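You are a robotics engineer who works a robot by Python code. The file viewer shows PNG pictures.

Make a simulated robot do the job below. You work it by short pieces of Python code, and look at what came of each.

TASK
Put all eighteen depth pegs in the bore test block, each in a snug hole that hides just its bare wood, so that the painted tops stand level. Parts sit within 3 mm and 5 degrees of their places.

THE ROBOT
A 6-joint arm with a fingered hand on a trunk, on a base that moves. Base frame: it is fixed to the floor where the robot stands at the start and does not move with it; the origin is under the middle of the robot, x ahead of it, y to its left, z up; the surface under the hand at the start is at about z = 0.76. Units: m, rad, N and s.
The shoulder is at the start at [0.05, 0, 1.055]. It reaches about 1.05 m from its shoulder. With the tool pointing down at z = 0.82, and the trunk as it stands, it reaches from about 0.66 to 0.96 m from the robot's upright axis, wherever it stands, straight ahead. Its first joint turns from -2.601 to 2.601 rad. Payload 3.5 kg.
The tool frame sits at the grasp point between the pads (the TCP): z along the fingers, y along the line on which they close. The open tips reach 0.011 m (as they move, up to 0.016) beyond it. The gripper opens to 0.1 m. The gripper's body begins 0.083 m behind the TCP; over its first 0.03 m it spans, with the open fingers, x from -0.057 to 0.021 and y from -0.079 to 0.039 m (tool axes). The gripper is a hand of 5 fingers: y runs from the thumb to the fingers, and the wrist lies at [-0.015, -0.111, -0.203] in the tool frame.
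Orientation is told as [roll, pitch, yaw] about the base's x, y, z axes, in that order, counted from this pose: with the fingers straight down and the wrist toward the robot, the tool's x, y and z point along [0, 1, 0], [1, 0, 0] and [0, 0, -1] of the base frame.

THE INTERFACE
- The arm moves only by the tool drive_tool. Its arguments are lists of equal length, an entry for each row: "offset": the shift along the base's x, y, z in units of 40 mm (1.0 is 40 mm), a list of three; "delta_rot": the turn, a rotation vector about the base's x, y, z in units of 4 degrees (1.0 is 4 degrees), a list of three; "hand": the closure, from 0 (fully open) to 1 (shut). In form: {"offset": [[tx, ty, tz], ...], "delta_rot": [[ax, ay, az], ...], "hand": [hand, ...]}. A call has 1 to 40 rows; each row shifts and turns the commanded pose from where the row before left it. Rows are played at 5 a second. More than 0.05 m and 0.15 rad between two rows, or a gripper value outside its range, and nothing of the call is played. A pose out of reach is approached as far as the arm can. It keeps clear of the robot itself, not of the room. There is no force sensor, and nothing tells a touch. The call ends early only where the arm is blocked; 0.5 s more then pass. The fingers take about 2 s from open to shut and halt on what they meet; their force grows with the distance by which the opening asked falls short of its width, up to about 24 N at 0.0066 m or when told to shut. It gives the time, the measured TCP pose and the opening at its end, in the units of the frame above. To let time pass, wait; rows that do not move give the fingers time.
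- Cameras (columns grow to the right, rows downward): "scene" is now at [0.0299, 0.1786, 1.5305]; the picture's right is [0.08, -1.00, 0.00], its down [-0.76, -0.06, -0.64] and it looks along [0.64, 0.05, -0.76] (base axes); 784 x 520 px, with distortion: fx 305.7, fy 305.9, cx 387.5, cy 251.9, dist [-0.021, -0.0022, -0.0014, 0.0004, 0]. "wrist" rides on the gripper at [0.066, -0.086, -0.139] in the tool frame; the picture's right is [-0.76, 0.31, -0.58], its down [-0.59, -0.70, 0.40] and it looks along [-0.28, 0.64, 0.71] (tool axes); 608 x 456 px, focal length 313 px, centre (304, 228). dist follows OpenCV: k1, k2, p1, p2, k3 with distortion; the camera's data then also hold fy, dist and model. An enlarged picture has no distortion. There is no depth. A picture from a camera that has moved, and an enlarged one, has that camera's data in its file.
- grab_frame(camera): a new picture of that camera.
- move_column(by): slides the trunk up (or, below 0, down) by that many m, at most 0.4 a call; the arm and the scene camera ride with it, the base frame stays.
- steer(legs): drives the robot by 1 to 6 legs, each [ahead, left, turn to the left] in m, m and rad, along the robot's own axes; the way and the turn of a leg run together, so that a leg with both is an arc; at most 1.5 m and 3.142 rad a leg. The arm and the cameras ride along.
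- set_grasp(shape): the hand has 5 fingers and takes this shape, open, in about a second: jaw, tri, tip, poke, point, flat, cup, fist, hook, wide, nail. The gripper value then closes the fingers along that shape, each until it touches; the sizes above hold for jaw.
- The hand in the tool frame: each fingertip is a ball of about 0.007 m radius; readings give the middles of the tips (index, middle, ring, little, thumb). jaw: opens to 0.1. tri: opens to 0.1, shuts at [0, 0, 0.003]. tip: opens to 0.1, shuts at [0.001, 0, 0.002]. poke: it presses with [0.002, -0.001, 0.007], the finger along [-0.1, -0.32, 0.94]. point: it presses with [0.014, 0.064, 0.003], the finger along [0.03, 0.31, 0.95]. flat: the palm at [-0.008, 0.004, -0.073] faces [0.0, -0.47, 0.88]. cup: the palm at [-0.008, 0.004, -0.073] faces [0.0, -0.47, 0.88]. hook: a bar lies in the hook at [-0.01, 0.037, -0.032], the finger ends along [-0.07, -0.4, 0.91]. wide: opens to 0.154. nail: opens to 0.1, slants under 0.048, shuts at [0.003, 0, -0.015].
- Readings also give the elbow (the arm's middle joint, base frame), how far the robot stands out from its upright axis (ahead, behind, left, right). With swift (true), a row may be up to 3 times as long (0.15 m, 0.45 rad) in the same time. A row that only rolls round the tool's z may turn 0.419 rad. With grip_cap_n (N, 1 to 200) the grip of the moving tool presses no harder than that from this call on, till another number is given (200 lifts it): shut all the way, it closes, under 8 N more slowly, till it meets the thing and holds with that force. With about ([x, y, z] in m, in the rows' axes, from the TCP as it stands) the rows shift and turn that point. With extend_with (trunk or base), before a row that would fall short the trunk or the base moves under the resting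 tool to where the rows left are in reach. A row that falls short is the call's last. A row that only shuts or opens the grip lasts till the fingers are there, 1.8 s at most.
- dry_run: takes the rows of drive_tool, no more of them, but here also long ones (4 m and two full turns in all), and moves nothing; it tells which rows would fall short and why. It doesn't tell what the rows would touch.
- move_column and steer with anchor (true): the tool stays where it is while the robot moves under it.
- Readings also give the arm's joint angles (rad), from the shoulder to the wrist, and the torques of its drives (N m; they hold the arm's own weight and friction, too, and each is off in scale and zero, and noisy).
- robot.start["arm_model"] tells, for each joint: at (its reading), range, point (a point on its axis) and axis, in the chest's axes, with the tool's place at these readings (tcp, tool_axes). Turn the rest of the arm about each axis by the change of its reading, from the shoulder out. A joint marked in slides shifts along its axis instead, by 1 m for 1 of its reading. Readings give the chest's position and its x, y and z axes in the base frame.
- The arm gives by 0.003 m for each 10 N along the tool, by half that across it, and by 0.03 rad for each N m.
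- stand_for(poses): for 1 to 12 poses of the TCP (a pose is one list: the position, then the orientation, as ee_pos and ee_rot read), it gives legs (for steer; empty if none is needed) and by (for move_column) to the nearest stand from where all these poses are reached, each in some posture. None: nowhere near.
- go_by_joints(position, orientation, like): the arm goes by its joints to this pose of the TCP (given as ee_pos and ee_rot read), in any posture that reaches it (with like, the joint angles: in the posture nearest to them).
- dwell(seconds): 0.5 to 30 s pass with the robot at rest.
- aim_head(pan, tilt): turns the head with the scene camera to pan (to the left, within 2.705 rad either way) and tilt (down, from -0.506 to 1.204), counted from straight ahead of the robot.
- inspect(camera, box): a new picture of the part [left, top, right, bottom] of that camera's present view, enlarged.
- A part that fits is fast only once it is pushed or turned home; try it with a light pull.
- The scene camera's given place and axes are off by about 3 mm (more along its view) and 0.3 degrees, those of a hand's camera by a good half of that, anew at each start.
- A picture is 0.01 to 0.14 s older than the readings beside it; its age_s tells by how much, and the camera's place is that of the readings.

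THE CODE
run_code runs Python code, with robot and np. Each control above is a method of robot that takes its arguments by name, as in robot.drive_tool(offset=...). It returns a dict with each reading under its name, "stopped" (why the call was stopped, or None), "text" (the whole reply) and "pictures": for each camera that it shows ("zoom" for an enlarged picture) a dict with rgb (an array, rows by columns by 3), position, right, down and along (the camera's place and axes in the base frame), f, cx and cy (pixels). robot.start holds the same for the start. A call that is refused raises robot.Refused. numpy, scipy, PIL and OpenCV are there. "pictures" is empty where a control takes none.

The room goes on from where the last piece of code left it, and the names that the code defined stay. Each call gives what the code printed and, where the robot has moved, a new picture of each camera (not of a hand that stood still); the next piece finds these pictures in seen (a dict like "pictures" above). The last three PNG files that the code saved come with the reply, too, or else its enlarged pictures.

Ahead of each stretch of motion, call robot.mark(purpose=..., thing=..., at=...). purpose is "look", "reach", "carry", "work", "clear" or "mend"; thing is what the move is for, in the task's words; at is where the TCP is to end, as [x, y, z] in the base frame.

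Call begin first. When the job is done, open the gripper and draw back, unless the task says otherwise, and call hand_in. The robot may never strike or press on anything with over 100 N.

Request:
begin()

```text
The code runs in /workdir/runs/start0.
time: 0.0
ee_pos: [0.429, 0.4466, 1.1026]
ee_rot: [-0.002, -0.001, 0.0]
opening: 0.0999
shape: jaw
fingertips: [[0.0063, 0.0547, -0.0007], [-0.0104, 0.0573, 0.0041], [-0.0275, 0.0571, -0.0001], [-0.0429, 0.0531, -0.021], [0.0001, -0.0578, 0.0029]]
joint angles: [-1.012, 2.03, 0.0, 0.086, -0.538, -1.639, 0.866]
joint torques: [0.76, 16.88, -0.26, 14.4, -0.7, 0.73, 0.02]
elbow: [0.2734, 0.353, 1.264]
trunk travel left (down, up): [-0.55, 0.16]
robot x, y, heading: [0.0006, -0.0008, -0.0]
stands out: [0.499, 0.31, 0.532, 0.31]
chest position: [-0.0014, 0.0026, 1.0546]
chest axes: [[1.0, 0.0, 0.0012], [0.0, 1.0, -0.0016], [-0.0012, 0.0016, 1.0]]
head pan, tilt: [0.079, 0.873]
at 0 s; pictures: scene, wrist
```

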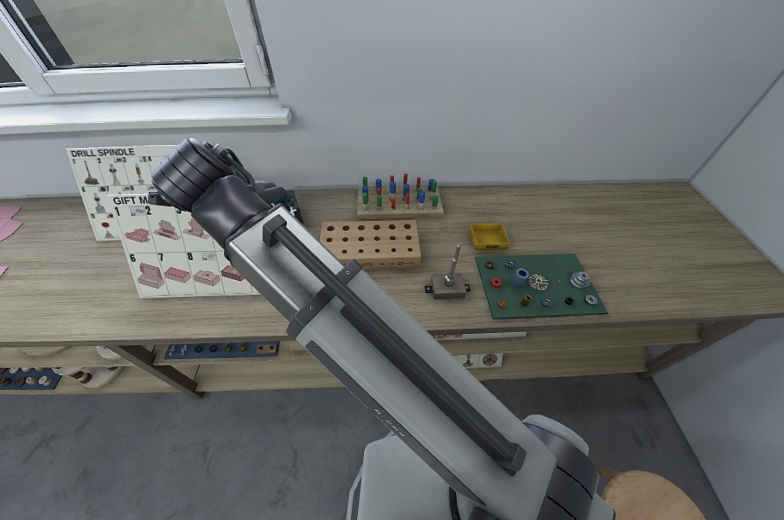

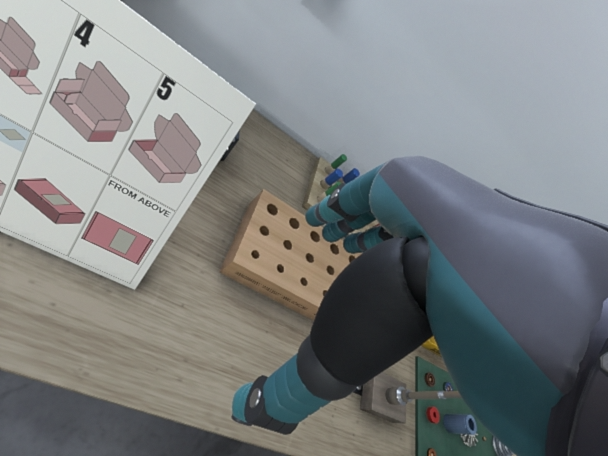

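```python
print(robot.start.keys())
print(robot.start['arm_model'])
for k,v in robot.start['pictures'].items():
    print(k,{a:b for a,b in v.items() if a!='rgb'})
r=robot.inspect(camera='scene',box=[310,165,460,275])
print(r['text'])
print({a:b for a,b in r['pictures']['zoom'].items() if a!='rgb'}, r['pictures']['zoom']['rgb'].shape)
```

```text
dict_keys(['stopped', 'text', 'time', 'ee_pos', 'ee_rot', 'opening', 'shape', 'fingertips', 'joint angles', 'joint torques', 'elbow', 'trunk travel left (down, up)', 'robot x, y, heading', 'stands out', 'chest position', 'chest axes', 'head pan, tilt', 'pictures', 'arm_model'])
{'at': [-1.01247, 2.03052, 0.0, 0.0857, -0.53669, -1.63921, 0.86656], 'range': [[-2.56563, 2.56563], [0.66323, 2.40855], [0.0, 0.0], [0.0, 0.33161], [-2.86234, 2.86234], [-2.00713, 2.00713], [-3.00197, 3.00197]], 'point': [[0.0511, -0.0015, -0.1298], [0.0513, -0.0017, 0.0002], [0.2224, 0.2717, 0.1602], [0.2726, 0.3519, 0.2072], [0.2726, 0.3519, 0.2072], [0.3202, 0.4279, 0.2516], [0.3592, 0.428, 0.1996]], 'axis': [[-0.0012, 0.0016, -1.0], [0.8481, -0.5298, -0.0019], [0.0, 0.0, 0.0], [0.4753, 0.7594, 0.4443], [0.4753, 0.7594, 0.4443], [0.6092, -0.6484, 0.4565], [0.6008, 0.0017, -0.7994]], 'slides': [False, False, False, True, False, False, False], 'tcp': [0.4311, 0.4433, 0.0485], 'tool_axes': [[0.0, 1.0, 0.0021], [1.0, 0.0, -0.0013], [-0.0013, 0.0021, -1.0]]}
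scene {'position': array([0.0299, 0.1786, 1.5305]), 'right': array([ 0.0788, -0.9969,  0.0017]), 'down': array([-0.7624, -0.0614, -0.6442]), 'along': array([ 0.6423,  0.0495, -0.7649]), 'f': 305.7, 'cx': 387.5, 'cy': 251.9, 'fy': 305.9, 'dist': array([-0.021 , -0.0022, -0.0014,  0.0004,  0.    ]), 'model': 'radial', 'age_s': 0.027}
wrist {'position': array([0.3422, 0.5139, 1.2414]), 'right': array([ 0.3066, -0.7559,  0.5784]), 'down': array([-0.7015, -0.5902, -0.3994]), 'along': array([ 0.6432, -0.2833, -0.7113]), 'f': 313.1, 'cx': 304.0, 'cy': 228.0, 'age_s': 0.032}
4.73 times; it has an f, cx and cy of its own
{'position': array([0.0299, 0.1786, 1.5305]), 'right': array([ 0.0788, -0.9969,  0.0017]), 'down': array([-0.7624, -0.0614, -0.6442]), 'along': array([ 0.6423,  0.0495, -0.7649]), 'f': 1444.5, 'cx': 404.0, 'cy': 410.9, 'age_s': 0.027} (521, 784, 3)
at 0 s; pictures: 002_zoom.png
```

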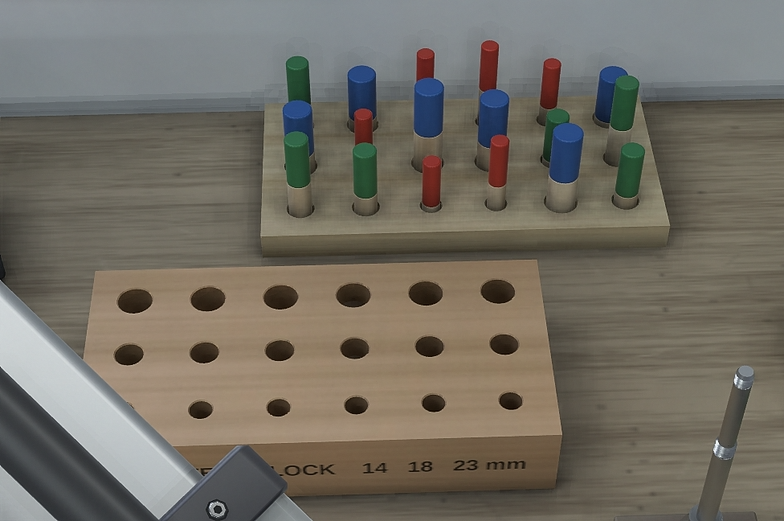

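```python
from PIL import Image
import cv2
def save(im,name,scale=1):
    I=Image.fromarray(im.astype(np.uint8))
    if scale!=1: I=I.resize((int(I.width*scale),int(I.height*scale)),Image.LANCZOS)
    I.save(name)
Z={}
Z['rack0']=robot.inspect(camera='scene',box=[350,168,450,222])['pictures']['zoom']
Z['block0']=robot.inspect(camera='scene',box=[315,212,430,275])['pictures']['zoom']
Z['w0']=robot.inspect(camera='wrist',box=[210,140,380,320])['pictures']['zoom']
for k in Z:
    print(k,Z[k]['rgb'].shape,Z[k]['f'])
    save(Z[k]['rgb'],k+'.png',2 if k!='w0' else 1.5)
```

```text
rack0 (521, 784, 3) 2392.5
block0 (521, 784, 3) 2082.3
w0 (456, 608, 3) 793.3
at 0 s; pictures: rack0.png, block0.png, w0.png
```

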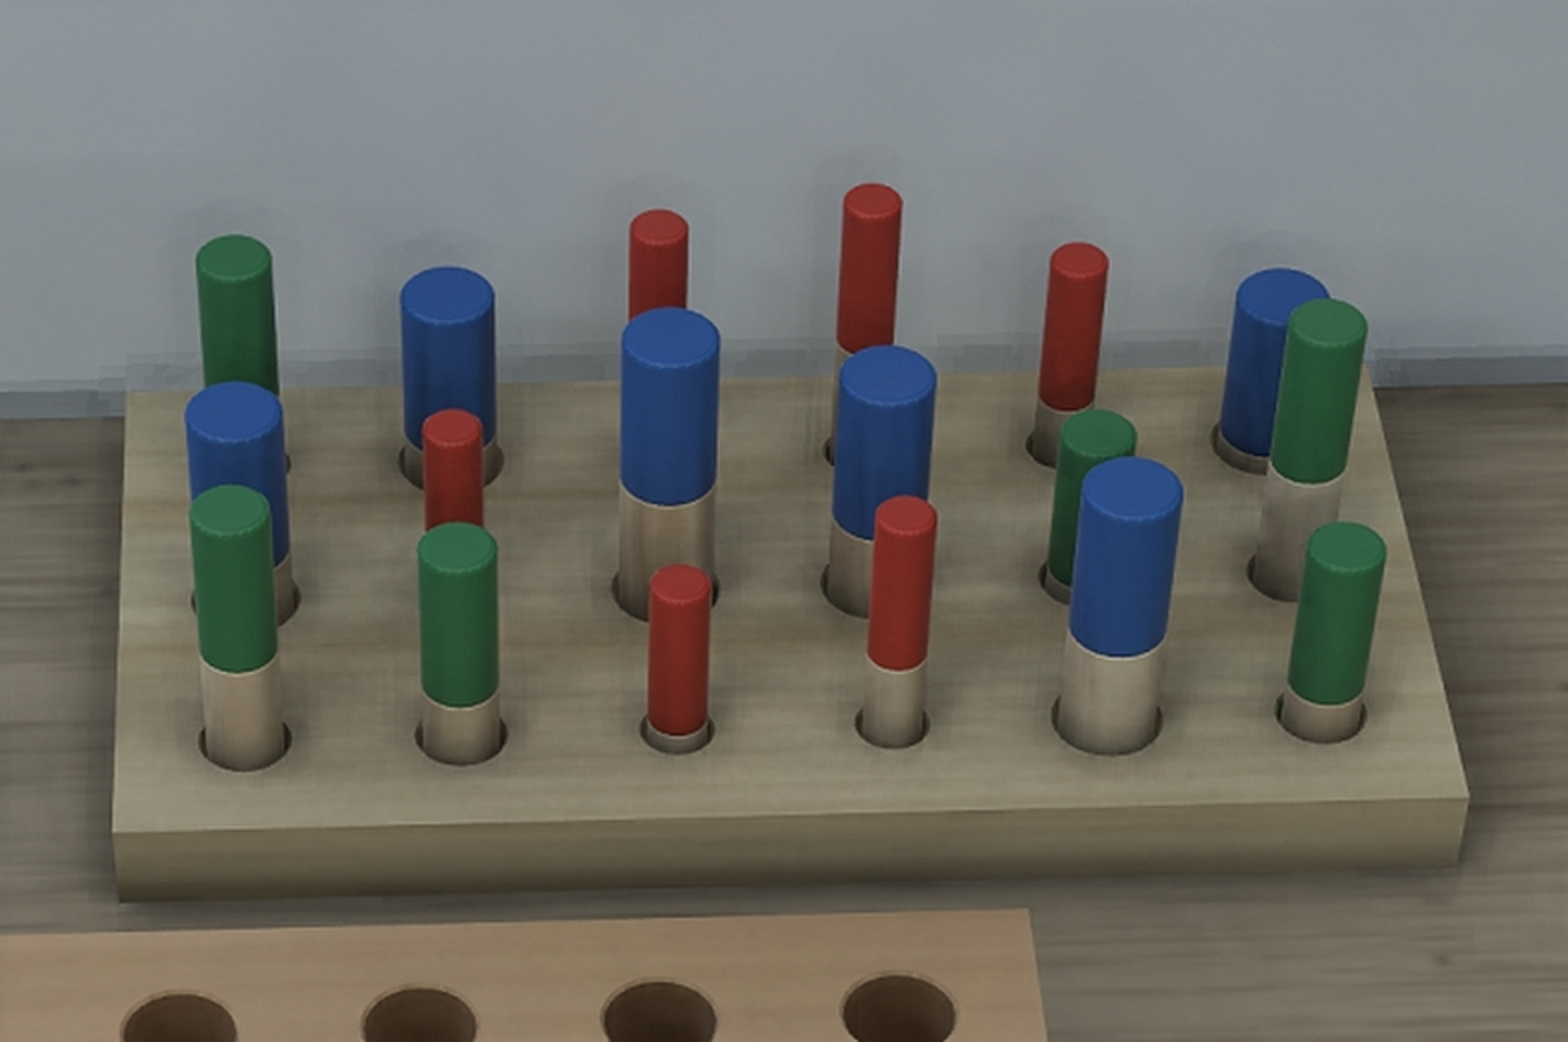

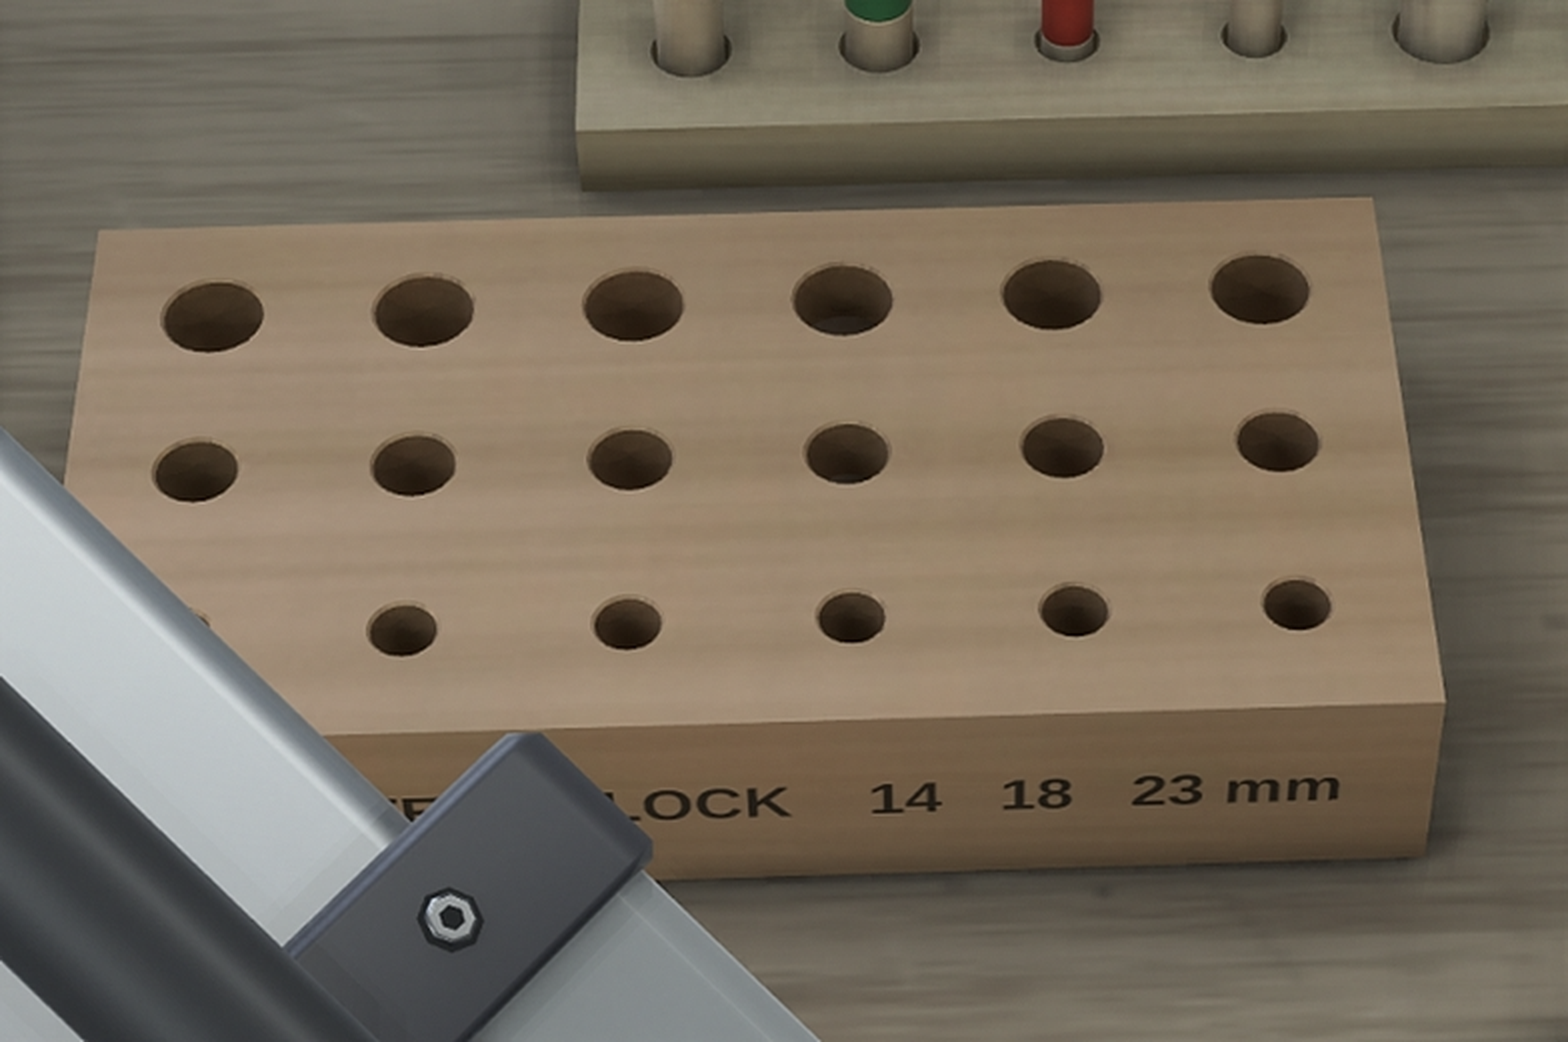

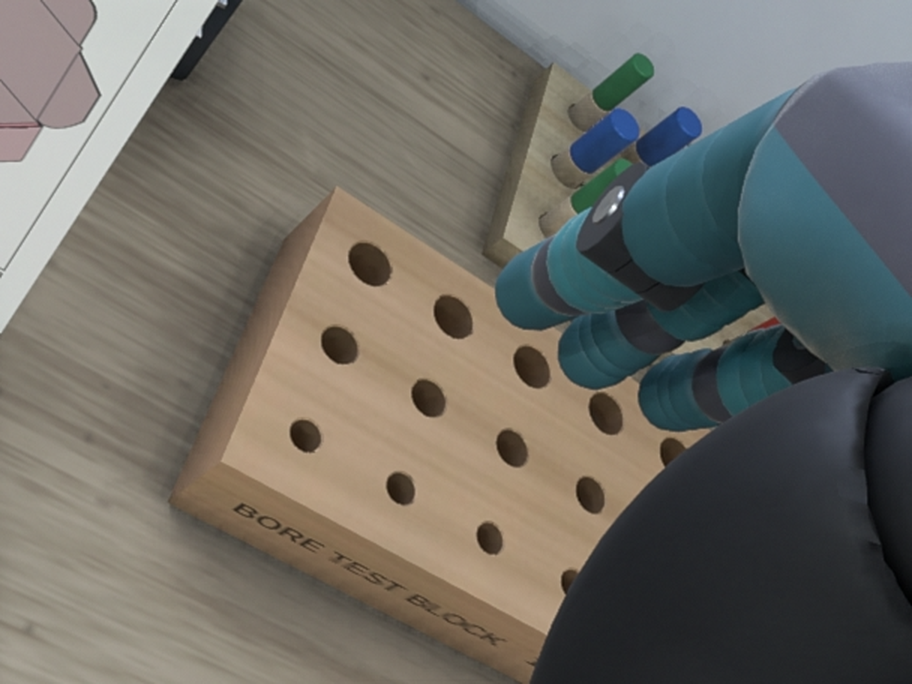

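```python
def ray(c,u,v):
    if 'dist' in c and c.get('dist') is not None:
        K=np.array([[c['f'],0,c['cx']],[0,c['fy'],c['cy']],[0,0,1]])
        x,y=cv2.undistortPoints(np.array([[[u,v]]],float),K,np.array(c['dist']))[0,0]
    else:
        x=(u-c['cx'])/c['f'];y=(v-c['cy'])/c['f']
    d=c['along']+x*c['right']+y*c['down']
    return np.array(c['position']),d/np.linalg.norm(d)
def onz(c,u,v,z):
    o,d=ray(c,u,v); return o+d*(z-o[2])/d[2]
def proj(c,P):
    P=np.asarray(P,float); q=P-c['position']
    x=q@c['right']/(q@c['along']); y=q@c['down']/(q@c['along'])
    if 'dist' in c and c.get('dist') is not None:
        k1,k2,p1,p2,k3=c['dist']; r2=x*x+y*y; s=1+k1*r2+k2*r2*r2
        x,y=x*s+2*p1*x*y+p2*(r2+2*x*x), y*s+p1*(r2+2*y*y)+2*p2*x*y
        return np.stack([c['cx']+c['f']*x,c['cy']+c['fy']*y],-1)
    return np.stack([c['cx']+c['f']*x,c['cy']+c['f']*y],-1)
def tri(rays):
    A=np.zeros((3,3));b=np.zeros(3)
    for o,d in rays:
        M=np.eye(3)-np.outer(d,d);A+=M;b+=M@o
    P=np.linalg.solve(A,b)
    return P,[np.linalg.norm(np.cross(P-o,d)) for o,d in rays]
b=Z['block0'];w=Z['w0'];rk=Z['rack0']
prs={'h20':((212,316),(370,264)),'h21':((423,310),(453,316)),'h22':((633,304),(531,366)),'h23':((842,299),(605,413)),
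'h10':((195,470),(339,344)),'h11':((413,464),(428,397)),'h12':((630,458),(512,447)),'h13':((847,452),(590,494)),
'h01':((402,629),(400,487)),'h02':((627,622),(489,538)),'cornerFL':((98,231),(336,186)),'rackNL':((577,131),(503,238))}
for k,(p,q) in prs.items():
    P,e=tri([ray(b,p[0]/2,p[1]/2),ray(w,q[0]/1.5,q[1]/1.5)])
    print(k,P.round(4),np.round(e,4))
```

```text
h20 [0.7107 0.4169 0.8203] [0.0003 0.0003]
h21 [0.7184 0.3676 0.8187] [0.0004 0.0004]
h22 [0.725  0.318  0.8178] [0.0002 0.0002]
h23 [0.7313 0.2683 0.8173] [0.0003 0.0003]
h10 [0.6622 0.4112 0.8195] [0.0004 0.0004]
h11 [0.669  0.3616 0.8185] [0.0004 0.0004]
h12 [0.6753 0.3119 0.8183] [0.0005 0.0005]
h13 [0.6819 0.262  0.8173] [0.0004 0.0004]
h01 [0.6198 0.3557 0.8181] [0.0005 0.0005]
h02 [0.6256 0.3059 0.818 ] [0.0002 0.0002]
cornerFL [0.7366 0.4501 0.8206] [0.0003 0.0003]
rackNL [0.8211 0.3479 0.7828] [0.0004 0.0004]
at 0 s; pictures: none, as the robot has not moved
```

```python
sc=robot.start['pictures']['scene']
for z in (0.818,):
    print('block corners',[onz(b,u/2,v/2,z).round(4) for u,v in [(98,231),(1373,197),(1445,702)]])
P=onz(b,1445/2,702/2,0.818)
for z in np.arange(0.75,0.77,0.002): print(round(z,3),proj(b,[P[0],P[1],z])*2)
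for z in (0.778,0.782):
    print('rack corners',[onz(rk,u/2,v/2,z).round(4) for u,v in [(112,832),(1468,797),(1370,367),(126,392)]])
P=onz(rk,112/2,832/2,0.78)
for z in np.arange(0.754,0.77,0.002): print(round(z,3),proj(rk,[P[0],P[1],z])*2)
print('wall',[onz(rk,u/2,v/2,0.76).round(4) for u,v in [(20,419),(1550,384)]])
print('table front',[onz(sc,u,v,0.76).round(4) for u,v in [(50,343),(480,326),(780,314)]])
for nm,(u,v) in {'r00':(245,740),'r01':(461,735),'r02':(677,730),'r03':(892,724),'r04':(1107,718),'r05':(1321,714),'r10':(246,597),'r12':(665,588),'r21':(451,461)}.items():
    print(nm,onz(rk,u/2,v/2,0.78).round(4))
print('spindle',onz(sc,449,282,0.785))
Z['l']=robot.inspect(camera='scene',box=[50,120,330,310])['pictures']['zoom']
Z['r']=robot.inspect(camera='scene',box=[400,200,620,330])['pictures']['zoom']
```

```text
block corners [array([0.7388, 0.451 , 0.818 ]), array([0.7757, 0.1418, 0.818 ]), array([0.6168, 0.1229, 0.818 ])]
0.75 [1419.9335208   886.30768514]
0.752 [1420.62796514  881.17175729]
0.754 [1421.32460407  876.01959893]
0.756 [1422.02344799  870.85113299]
0.758 [1422.72450739  865.66628192]
0.76 [1423.42779283  860.46496768]
0.762 [1424.13331492  855.24711174]
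0.764 [1424.84108435  850.01263505]
0.766 [1425.55111188  844.76145809]
0.768 [1426.26340833  839.49350079]
0.77 [1426.97798459  834.20868259]
rack corners [array([0.8258, 0.3494, 0.778 ]), array([0.8627, 0.0395, 0.778 ]), array([1.0206, 0.0578, 0.778 ]), array([0.9852, 0.3688, 0.778 ])]
rack corners [array([0.8216, 0.3485, 0.782 ]), array([0.8583, 0.0402, 0.782 ]), array([1.0153, 0.0585, 0.782 ]), array([0.9802, 0.3678, 0.782 ])]
0.754 [120.15439994 914.51950176]
0.756 [119.52550858 908.28498288]
0.758 [118.89488249 902.03326668]
0.76 [118.26251447 895.76428191]
0.762 [117.6283973 889.4779569]
0.764 [116.99252371 883.17421963]
0.766 [116.3548864  876.85299764]
0.768 [115.71547801 870.51421808]
0.77 [115.07429116 864.15780771]
wall [array([0.995 , 0.3988, 0.76  ]), array([1.041, 0.009, 0.76 ])]
table front [array([0.2809, 1.1126, 0.76  ]), array([ 0.432 , -0.0457,  0.76  ]), array([ 0.529 , -0.9366,  0.76  ])]
r00 [0.8571 0.3226 0.78  ]
r01 [0.8629 0.2727 0.78  ]
r02 [0.8686 0.2227 0.78  ]
r03 [0.8748 0.1729 0.78  ]
r04 [0.8809 0.1229 0.78  ]
r05 [0.8863 0.073  0.78  ]
r10 [0.9075 0.3287 0.78  ]
r12 [0.9189 0.229  0.78  ]
r21 [0.9623 0.2848 0.78  ]
spindle [0.55477767 0.03696338 0.785     ]
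at 0 s; pictures: 006_zoom.png, 007_zoom.png
```

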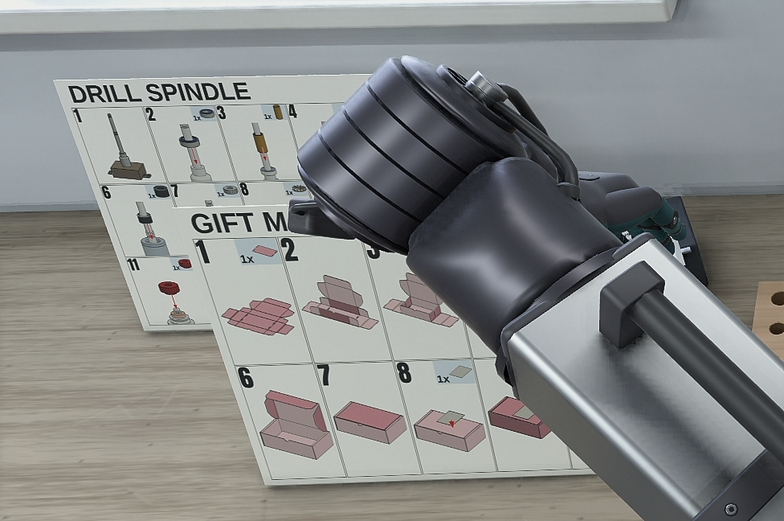

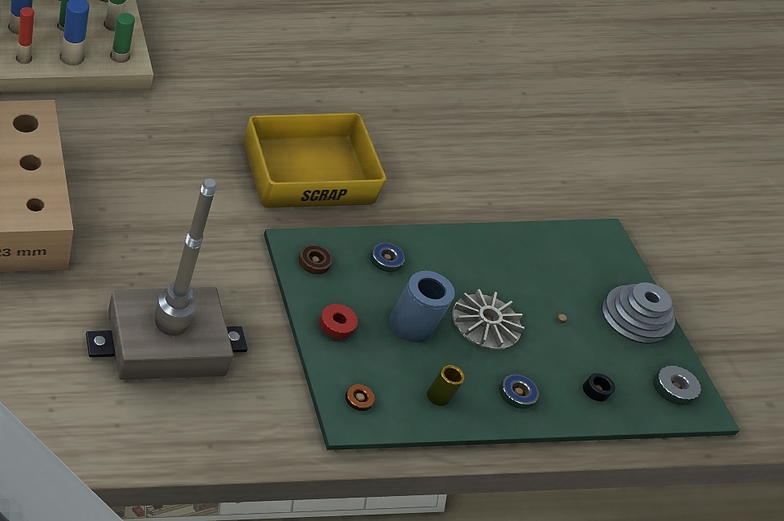

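```python
tops={(0,0):('g',231,510),(0,1):('g',457,547),(0,2):('r',680,584),(0,3):('r',906,516),(0,4):('b',1132,488),(0,5):('g',1347,546),
(1,0):('b',234,410),(1,1):('r',452,428),(1,2):('b',670,338),(1,3):('b',888,375),(1,4):('g',1099,433),(1,5):('g',1327,322),
(2,0):('g',234,257),(2,1):('b',447,294),(2,2):('r',659,227),(2,3):('r',872,201),(2,4):('r',1079,260),(2,5):('b',1282,295)}
th=np.arctan2(0.8863-0.8571,0.3226-0.073);print(np.degrees(th))
ex=np.array([np.cos(th),np.sin(th)]);ey=np.array([np.sin(th),-np.cos(th)])
r00=np.array([0.8571,0.3226]);pp=0.05026
res=[]
for (i,j),(c,u,v) in tops.items():
    xy=r00+ex*pp*i+ey*pp*j
    o,d=ray(rk,u/2,v/2)
    P,e=tri([(o,d),(np.r_[xy,0.78],np.array([0,0,1.]))])
    res.append((c,P[2],(i,j),xy.round(4),e[0]))
for r in sorted(res,key=lambda r:(r[0],r[1])): print(r[0],round(r[1],4),r[2],r[3],round(r[4],4))
for (i,j),(u,v) in {(0,0):(238,672),(0,1):(460,707),(0,2):(678,736),(0,3):(897,669),(0,4):(1118,656),(0,5):(1326,704)}.items():
    rr={'g':.009,'r':.007,'b':.0115}[tops[i,j][0]]
    xy=r00+ex*pp*i+ey*pp*j
    dirc=(xy-rk['position'][:2]);dirc/=np.linalg.norm(dirc)
    P,e=tri([ray(rk,u/2,v/2),(np.r_[xy-dirc*rr,0.78],np.array([0,0,1.]))]);print('paint line',i,j,P[2].round(4))
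w_=robot.start['pictures']['wrist']
# card's right edge
print('card bottom right',onz(w_,135,289,0.76), 'card bottom left', onz(sc,140,297,0.76), 'top left', )
o,d=ray(w_,256,101)
for z in (0.95,1.0,1.05): print(o+d*(z-o[2])/d[2], onz(sc,111,194,z))
```

```text
6.672541810551486
b 0.824 (2, 5) [0.9861 0.0847] 0.0004
b 0.8297 (2, 1) [0.9628 0.2844] 0.0002
b 0.836 (1, 0) [0.907  0.3284] 0.0
b 0.8419 (1, 3) [0.9245 0.1787] 0.0001
b 0.8482 (0, 4) [0.8805 0.1229] 0.0001
b 0.8537 (1, 2) [0.9187 0.2286] 0.0001
g 0.8238 (1, 4) [0.9304 0.1288] 0.0001
g 0.8302 (0, 5) [0.8863 0.073 ] 0.0
g 0.8359 (0, 1) [0.8629 0.2727] 0.0
g 0.8416 (2, 0) [0.9569 0.3343] 0.0001
g 0.8478 (0, 0) [0.8571 0.3226] 0.0002
g 0.854 (1, 5) [0.9362 0.0788] 0.0003
r 0.8237 (0, 2) [0.8688 0.2228] 0.0
r 0.8295 (1, 1) [0.9129 0.2785] 0.0001
r 0.8355 (2, 4) [0.9803 0.1346] 0.0003
r 0.8418 (0, 3) [0.8746 0.1728] 0.0
r 0.8475 (2, 2) [0.9686 0.2344] 0.0002
r 0.8536 (2, 3) [0.9745 0.1845] 0.0003
paint line 0 0 0.8086
paint line 0 1 0.7965
paint line 0 2 0.7843
paint line 0 3 0.8031
paint line 0 4 0.8093
paint line 0 5 0.7911
card bottom right [0.49127275 0.51814923 0.76      ] card bottom left [0.44237231 0.94726199 0.76      ] top left
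[0.7444898  0.54677847 0.95      ] [0.67640282 1.06574647 0.95      ]
[0.67546272 0.541137   1.        ] [0.62071782 0.9893342  1.        ]
[0.60643565 0.53549554 1.05      ] [0.56503282 0.91292193 1.05      ]
at 0 s; pictures: none, as the robot has not moved
```

```python
rank={}
for c in 'rgb':
    for k,r in enumerate(sorted([r for r in res if r[0]==c],key=lambda r:r[1])): rank[c,k]=r[2]
print(rank)
robot.mark(purpose='reach',thing='depth pegs',at=[0.429,0.4466,1.1026])
r=robot.set_grasp(shape='tri')
print(r['text'])
print(robot.stand_for(poses=[[0.957,0.334,0.83,0,0,0.2],[0.986,0.085,0.812,0,0,0.0],[0.644,0.157,0.846,0,0,-0.66],[0.613,0.405,0.846,0,0,0.9]])['text'])
```

```text
{('r', 0): (0, 2), ('r', 1): (1, 1), ('r', 2): (2, 4), ('r', 3): (0, 3), ('r', 4): (2, 2), ('r', 5): (2, 3), ('g', 0): (1, 4), ('g', 1): (0, 5), ('g', 2): (0, 1), ('g', 3): (2, 0), ('g', 4): (0, 0), ('g', 5): (1, 5), ('b', 0): (2, 5), ('b', 1): (2, 1), ('b', 2): (1, 0), ('b', 3): (1, 3), ('b', 4): (0, 4), ('b', 5): (1, 2)}
time: 0.9
ee_pos: [0.4289, 0.4468, 1.1023]
ee_rot: [-0.002, -0.001, 0.0]
opening: 0.0996
shape: tri
fingertips: [[0.0084, 0.0554, 0.0], [-0.009, 0.057, 0.0046], [-0.0239, -0.0144, -0.0349], [-0.0344, -0.0146, -0.0428], [0.0001, -0.0578, 0.0029]]
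joint angles: [-1.014, 2.03, 0.0, 0.086, -0.539, -1.639, 0.867]
joint torques: [0.9, 17.1, -0.26, 14.85, -0.68, 0.7, -0.01]
elbow: [0.273, 0.3555, 1.2596]
trunk travel left (down, up): [-0.55, 0.16]
robot x, y, heading: [0.0006, -0.0008, -0.0]
stands out: [0.499, 0.31, 0.532, 0.31]
chest position: [-0.0014, 0.0026, 1.0546]
chest axes: [[1.0, 0.0, 0.0012], [0.0, 1.0, -0.0016], [-0.0012, 0.0016, 1.0]]
head pan, tilt: [0.079, 0.873]
legs: [[0.15, 0.0, 0.0]]
by: -0.3
at 1 s; pictures: scene, wrist
```

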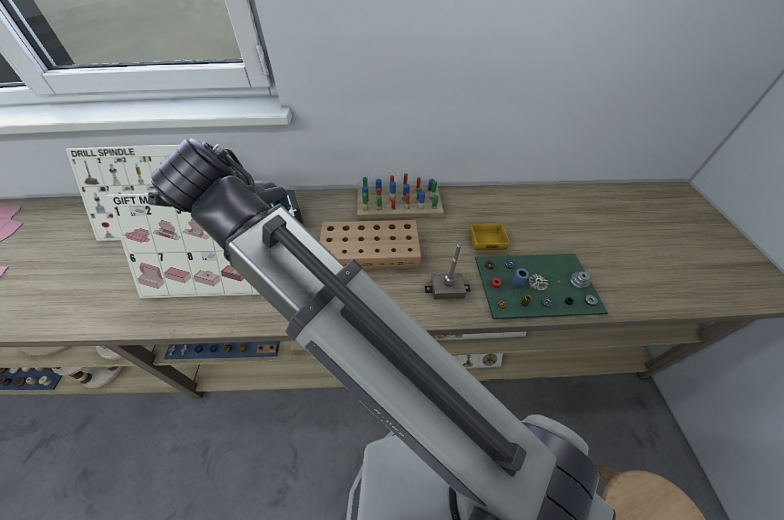

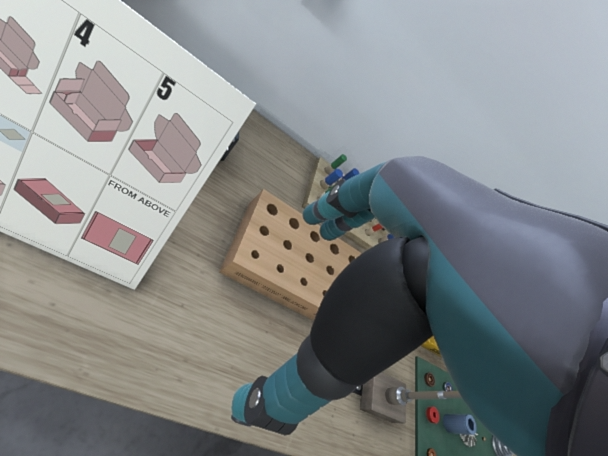

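```python
Z['base']=robot.inspect(camera='scene',box=[150,300,720,520])['pictures']['zoom']
save(Z['base']['rgb'],'base.png',1.6)
for z in (0,0.15,0.2,0.3): print(z,'base front',onz(sc,390,433,z).round(3),onz(sc,365,445,z).round(3),'shelf edge',onz(sc,300,388,z).round(3),onz(sc,560,375,z).round(3),'leg',onz(sc,197,395,z).round(3))
for z in (0.4,0.5): print(z,'shelf2',onz(sc,300,362,z).round(3),onz(sc,560,350,z).round(3))
```

```text
0 base front [0.279 0.185 0.   ] [0.224 0.289 0.   ] shelf edge [0.433 0.628 0.   ] [ 0.591 -0.633  0.   ] leg [0.357 1.108 0.   ]
0.15 base front [0.254 0.184 0.15 ] [0.205 0.278 0.15 ] shelf edge [0.393 0.584 0.15 ] [ 0.536 -0.553  0.15 ] leg [0.325 1.017 0.15 ]
0.2 base front [0.246 0.184 0.2  ] [0.199 0.274 0.2  ] shelf edge [0.38  0.569 0.2  ] [ 0.518 -0.527  0.2  ] leg [0.314 0.987 0.2  ]
0.3 base front [0.23  0.184 0.3  ] [0.186 0.267 0.3  ] shelf edge [0.354 0.54  0.3  ] [ 0.481 -0.474  0.3  ] leg [0.293 0.926 0.3  ]
0.4 shelf2 [0.419 0.534 0.4  ] [ 0.541 -0.447  0.4  ]
0.5 shelf2 [0.384 0.503 0.5  ] [ 0.496 -0.392  0.5  ]
at 1 s; pictures: base.png
```

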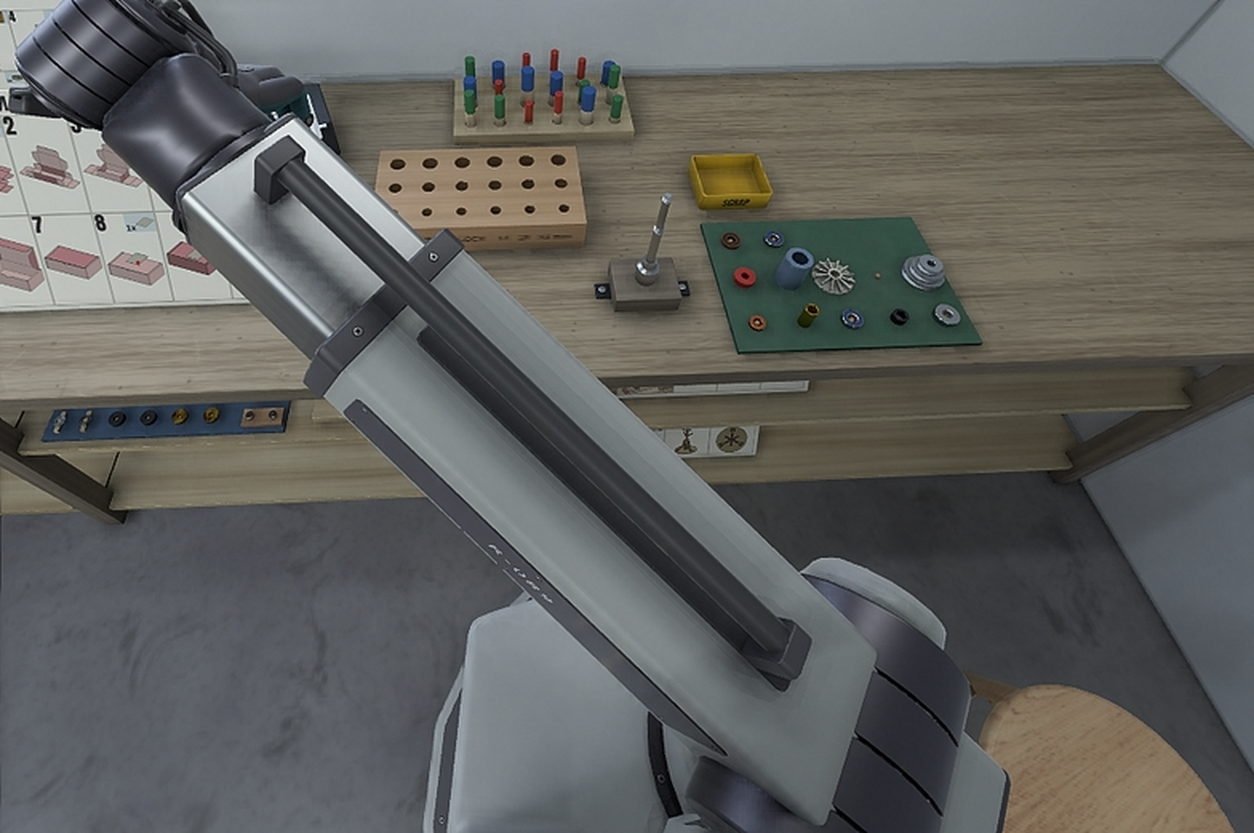

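```python
Z['corner']=robot.inspect(camera='scene',box=[640,100,784,220])['pictures']['zoom']
Z['floor']=robot.inspect(camera='scene',box=[600,300,784,520])['pictures']['zoom']
save(Z['corner']['rgb'],'c.png',1.5);save(Z['floor']['rgb'],'f.png',1.5)
print(Z['corner']['rgb'].shape,Z['floor']['rgb'].shape)
```

```text
(521, 784, 3) (521, 784, 3)
at 1 s; pictures: c.png, f.png
```

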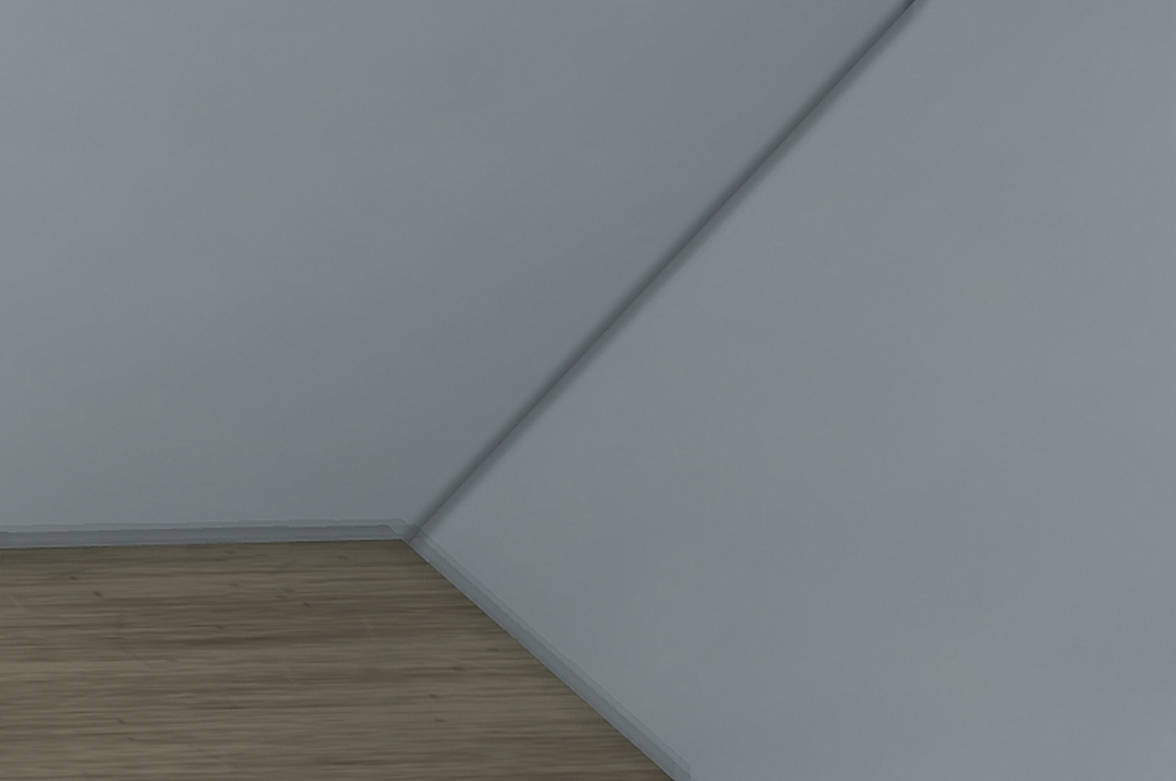

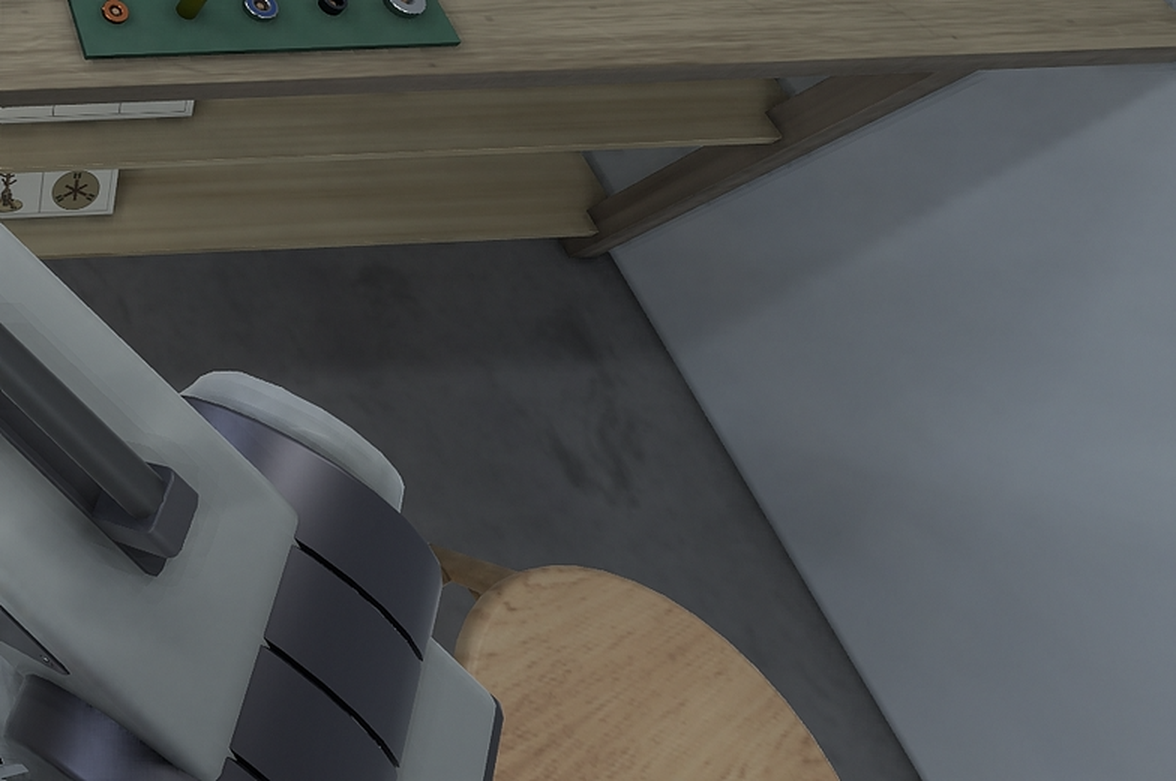

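```python
c=Z['corner'];f=Z['floor']
A=onz(f,611/1.5,252/1.5,0);B=onz(f,921/1.5,779/1.5,0);print(A,B)
T=onz(c,403/1.5,539/1.5,0.76);T2=onz(c,675/1.5,779/1.5,0.76);T3=onz(c,2/1.5,548/1.5,0.76);print(T,T2,T3)
n=np.array([np.cos(th),np.sin(th),0]);t=np.array([np.sin(th),-np.cos(th),0])
print('right wall',A@t,B@t,'table right',T@t,T2@t,'table back',T@n,T3@n, np.array([0.995 , 0.3988, 0.76  ])@n, 'back row',np.array([0.9628,0.2844,0])@n)
for u,v in [(419,531),(915,2)]:
    o,d=ray(c,u/1.5,v/1.5); s=(A@t-o@t)/(d@t); P=o+s*d; print(P,P@n)
```

```text
[ 6.12972563e-01 -1.09216546e+00  2.22044605e-16] [ 0.03819597 -1.16020338  0.        ]
[ 1.16116837 -1.00083971  0.76      ] [ 0.9319852  -1.03034568  0.76      ] [ 1.12920123 -0.72822236  0.76      ]
right wall 1.1559918253489132 1.156782853384126 table right 1.1289821525854653 1.1316583776578621 table back 1.0370108014596402 1.0369369054493363 1.0345987866389095 back row 0.9893242143713611
[ 1.18006545 -1.02582287  0.75404404] 1.0528769759966854
[ 1.18065815 -1.02575353  1.09827364] 1.0534737167208563
at 1 s; pictures: none, as the robot has not moved
```

```python
robot.mark(purpose='reach',thing='depth pegs',at=[0.499,0.447,1.102])
r=robot.steer(legs=[[0.07,0,0]])
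print(r['text'])
last=r
```

```text
time: 2.3
ee_pos: [0.4985, 0.447, 1.1026]
ee_rot: [-0.002, -0.001, 0.0]
opening: 0.0996
shape: tri
fingertips: [[0.0084, 0.0554, 0.0], [-0.009, 0.057, 0.0046], [-0.0242, -0.0169, -0.041], [-0.0332, -0.016, -0.0491], [0.0001, -0.0578, 0.0029]]
joint angles: [-1.014, 2.03, 0.0, 0.086, -0.538, -1.639, 0.867]
joint torques: [0.79, 16.52, -0.28, 14.73, -0.67, 0.67, 0.02]
elbow: [0.3408, 0.3558, 1.2612]
trunk travel left (down, up): [-0.55, 0.16]
robot x, y, heading: [0.0723, 0.0019, -0.001]
stands out: [0.499, 0.327, 0.532, 0.31]
chest position: [0.0703, 0.0014, 1.055]
chest axes: [[1.0, -0.0002, 0.001], [0.0002, 1.0, -0.0016], [-0.001, 0.0016, 1.0]]
head pan, tilt: [0.079, 0.873]
at 2 s; pictures: scene, wrist
```

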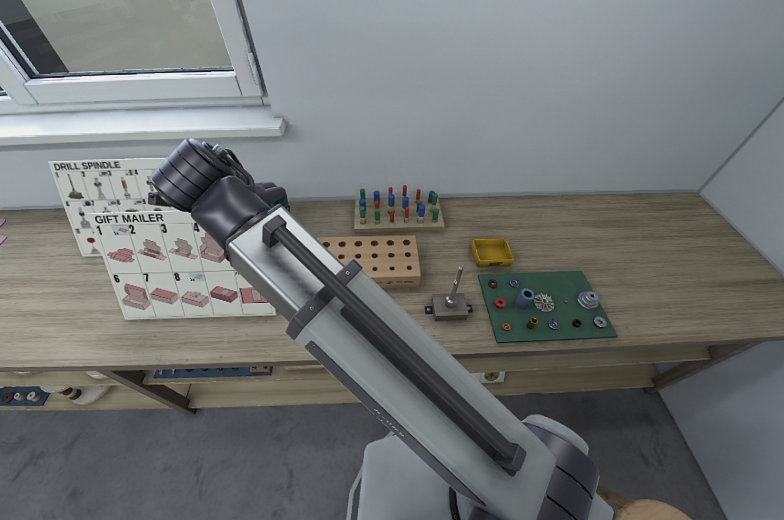

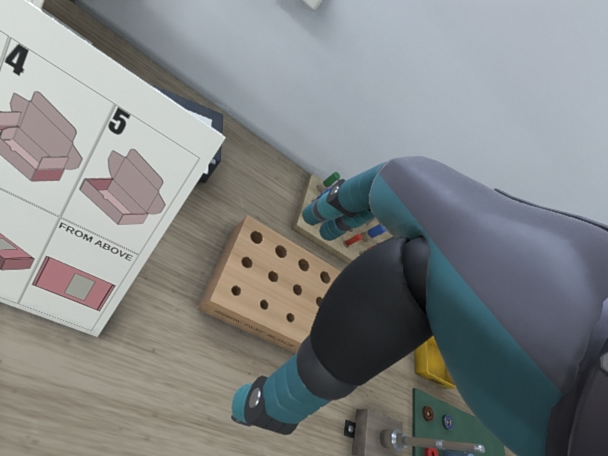

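```python
from scipy.spatial.transform import Rotation as Rot
R0=np.array([[0,1,0],[1,0,0],[0,0,-1.]])
def RM(rpy): return Rot.from_euler('xyz',rpy).as_matrix()@R0
cmd={'p':np.array([0.4985,0.447,1.1026]),'r':np.array([-0.002,-0.001,0.0]),'h':0.0}
def plan(wps,acc=0.45,wmax=0.55,start=None):
    # wps: list of (pos, rpy, hand, vmax, blend)
    s=start or cmd
    Q=[np.r_[s['p'],s['r'],s['h']]]+[np.r_[w[0],w[1],w[2]] for w in wps]
    V=[w[3] for w in wps];Bl=[0]+[w[4] for w in wps];Bl[-1]=0
    L=[max(np.linalg.norm(Q[i+1][:3]-Q[i][:3]),1e-4) for i in range(len(wps))]
    pts=[Q[0]];vl=[V[0]]
    cur=Q[0]
    for i in range(len(wps)):
        a,b_=Q[i],Q[i+1]
        if i<len(wps)-1 and Bl[i+1]>0:
            d=min(Bl[i+1],L[i]*(0.5 if Bl[i]>0 else 0.95),L[i+1]*(0.5 if Bl[i+2]>0 else 0.95))
            e=b_+(a-b_)*d/L[i]; g=b_+(Q[i+2]-b_)*d/L[i+1]
        else: e=b_;g=None
        for t_ in np.linspace(0,1,60)[1:]: pts.append(cur+(e-cur)*t_);vl.append(V[i])
        cur=e
        if g is not None:
            for t_ in np.linspace(0,1,60)[1:]:
                pts.append((1-t_)**2*e+2*t_*(1-t_)*b_+t_**2*g);vl.append(V[i]*(1-t_)+V[i+1]*t_)
            cur=g
    pts=np.array(pts);vl=np.array(vl)
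    dp=np.linalg.norm(np.diff(pts[:,:3],axis=0),axis=1);dr=np.linalg.norm(np.diff(pts[:,3:6],axis=0),axis=1)
    ds=np.maximum(np.maximum(dp,dr*0.08),1e-9)
    vlim=np.minimum(vl[1:]*ds/np.maximum(dp,1e-12),wmax*ds/np.maximum(dr,1e-12));vlim=np.minimum(vlim,0.23)
    v=np.r_[0,vlim];v[-1]=0
    for i in range(1,len(v)): v[i]=min(v[i],np.sqrt(v[i-1]**2+2*acc*ds[i-1]))
    for i in range(len(v)-2,-1,-1): v[i]=min(v[i],np.sqrt(v[i+1]**2+2*acc*ds[i]))
    T=np.r_[0,np.cumsum(2*ds/np.maximum(v[1:]+v[:-1],1e-6))]
    N=max(1,int(np.ceil(T[-1]/0.2)))
    ts=np.arange(1,N+1)*T[-1]/N
    return np.stack([np.interp(ts,T,pts[:,k]) for k in range(7)],1)
def torows(S,start=None):
    s=start or cmd
    p=s['p'];R=RM(s['r']);off=[];dr=[]
    for q in S:
        off.append(((q[:3]-p)/0.04).tolist());Rn=RM(q[3:6])
        dr.append((Rot.from_matrix(Rn@R.T).as_rotvec()/np.radians(4)).tolist());p=q[:3];R=Rn
    return dict(offset=off,delta_rot=dr,hand=[float(np.clip(h,0,1)) for h in S[:,6]])
LOG=[]
def play(S,**kw):
    global last
    r=robot.drive_tool(**torows(S),**kw)
    cmd['p']=S[-1,:3].copy();cmd['r']=S[-1,3:6].copy();cmd['h']=float(S[-1,6]);last=r
    LOG.append((cmd['p'].copy(),cmd['r'].copy(),{k:v for k,v in r.items() if k!='pictures'}))
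    print('t',r['time'],'rows',len(S),'stopped',r['stopped'],'pos',r['ee_pos'],'err mm',((np.array(r['ee_pos'])-cmd['p'])*1e3).round(1),'rot err',(np.array(r['ee_rot'])-cmd['r']).round(3),'open',r['opening'])
    return r
def dry(S): return robot.dry_run(**torows(S))['text']
camT=np.array([0.066,-0.086,-0.139])
h00=np.array([0.6135,0.4053]);thb=np.radians(6.9)
bx=np.array([np.cos(thb),np.sin(thb)]);by=np.array([np.sin(thb),-np.cos(thb)])
def hole0(i,j): return h00+0.05*i*bx+0.05*j*by
yaw=0.12
camp=np.r_[hole0(0,0.5),1.09]
p1=camp-RM([0,0,yaw])@camT;print(p1)
S=plan([([0.62,0.35,1.07],[0,0,yaw*0.6],0.4,0.2,0.06),(p1,[0,0,yaw],0.62,0.2,0)])
print(S.round(3));print(dry(S))
```

```text
[0.70978597 0.32525095 0.951     ]
[[ 5.050e-01  4.420e-01  1.101e+00 -2.000e-03 -1.000e-03  4.000e-03
   2.200e-02]
 [ 5.250e-01  4.260e-01  1.095e+00 -2.000e-03 -1.000e-03  1.600e-02
   8.800e-02]
 [ 5.550e-01  4.020e-01  1.088e+00 -1.000e-03 -1.000e-03  3.300e-02
   1.850e-01]
 [ 5.850e-01  3.780e-01  1.079e+00 -1.000e-03 -0.000e+00  5.100e-02
   2.840e-01]
 [ 6.150e-01  3.580e-01  1.063e+00 -0.000e+00 -0.000e+00  6.800e-02
   3.760e-01]
 [ 6.420e-01  3.450e-01  1.039e+00 -0.000e+00 -0.000e+00  8.400e-02
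   4.530e-01]
 [ 6.660e-01  3.370e-01  1.009e+00  0.000e+00  0.000e+00  9.700e-02
   5.130e-01]
 [ 6.890e-01  3.310e-01  9.780e-01  0.000e+00  0.000e+00  1.090e-01
   5.690e-01]
 [ 7.050e-01  3.270e-01  9.580e-01  0.000e+00  0.000e+00  1.170e-01
   6.070e-01]
 [ 7.100e-01  3.250e-01  9.510e-01  0.000e+00  0.000e+00  1.200e-01
   6.200e-01]]
every row is in reach
fingertips at the last pose, as now bent (base frame): [[0.765, 0.34, 0.951], [0.769, 0.322, 0.947], [0.698, 0.298, 0.992], [0.699, 0.29, 1.0], [0.654, 0.317, 0.948]]
at 2 s; pictures: scene, wrist
```

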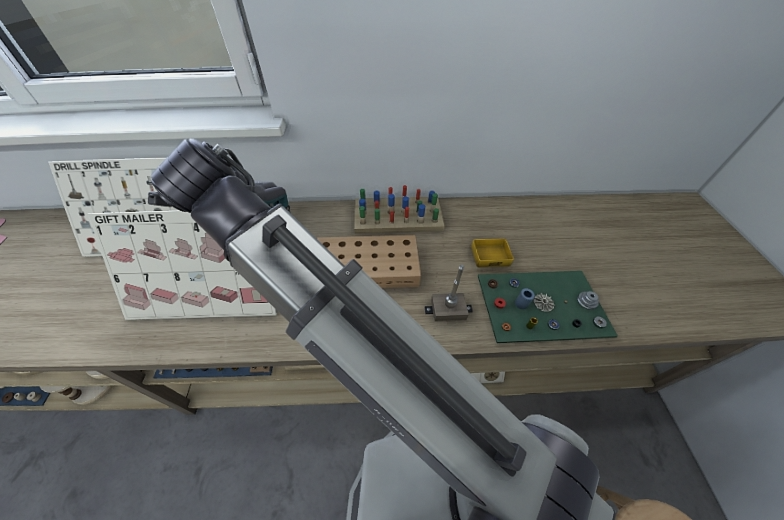

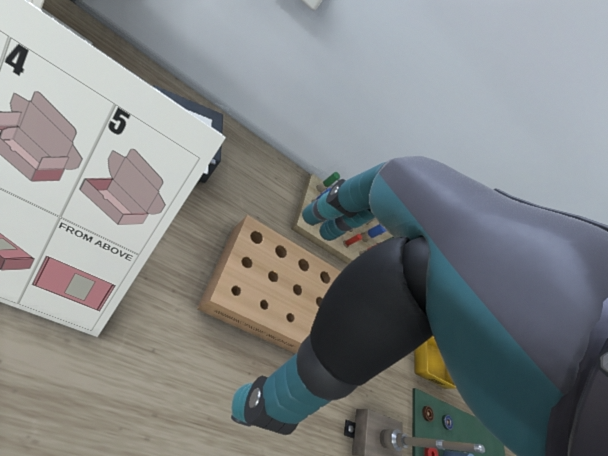

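```python
np.set_printoptions(suppress=True,linewidth=150)
Z['rack1']=robot.inspect(camera='scene',box=[340,172,460,240])['pictures']['zoom']
Z['w1']=robot.inspect(camera='wrist',box=[190,200,340,350])['pictures']['zoom']
robot.mark(purpose='look',thing='holes of the bore test block',at=p1.tolist())
r=play(S)
print(r['text'])
```

```text
t 5.3 rows 10 stopped None pos [0.7117, 0.3235, 0.9517] err mm [ 1.9 -1.8  0.7] rot err [-0.001 -0.004 -0.002] open 0.0363
time: 5.3
ee_pos: [0.7117, 0.3235, 0.9517]
ee_rot: [-0.001, -0.004, 0.118]
opening: 0.0363
shape: tri
fingertips: [[0.009, 0.026, 0.0044], [-0.009, 0.0262, 0.0044], [-0.023, -0.0167, -0.041], [-0.0332, -0.016, -0.0491], [-0.0002, -0.0268, 0.0026]]
joint angles: [-0.548, 1.744, 0.0, 0.094, -0.278, -1.155, 0.466]
joint torques: [0.83, 18.79, -0.27, 5.58, -0.25, 0.97, -0.01]
elbow: [0.5191, 0.2434, 1.139]
joints allow a turn about the tool's z of: [1.571, -1.396]
trunk travel left (down, up): [-0.55, 0.16]
robot x, y, heading: [0.072, 0.0019, -0.001]
stands out: [0.702, 0.328, 0.396, 0.31]
chest position: [0.0703, 0.0011, 1.055]
chest axes: [[1.0, -0.0001, 0.0007], [0.0001, 1.0, -0.0013], [-0.0007, 0.0013, 1.0]]
head pan, tilt: [0.079, 0.873]
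at 5 s; pictures: scene, wrist, 018_zoom.png, 019_zoom.png
```

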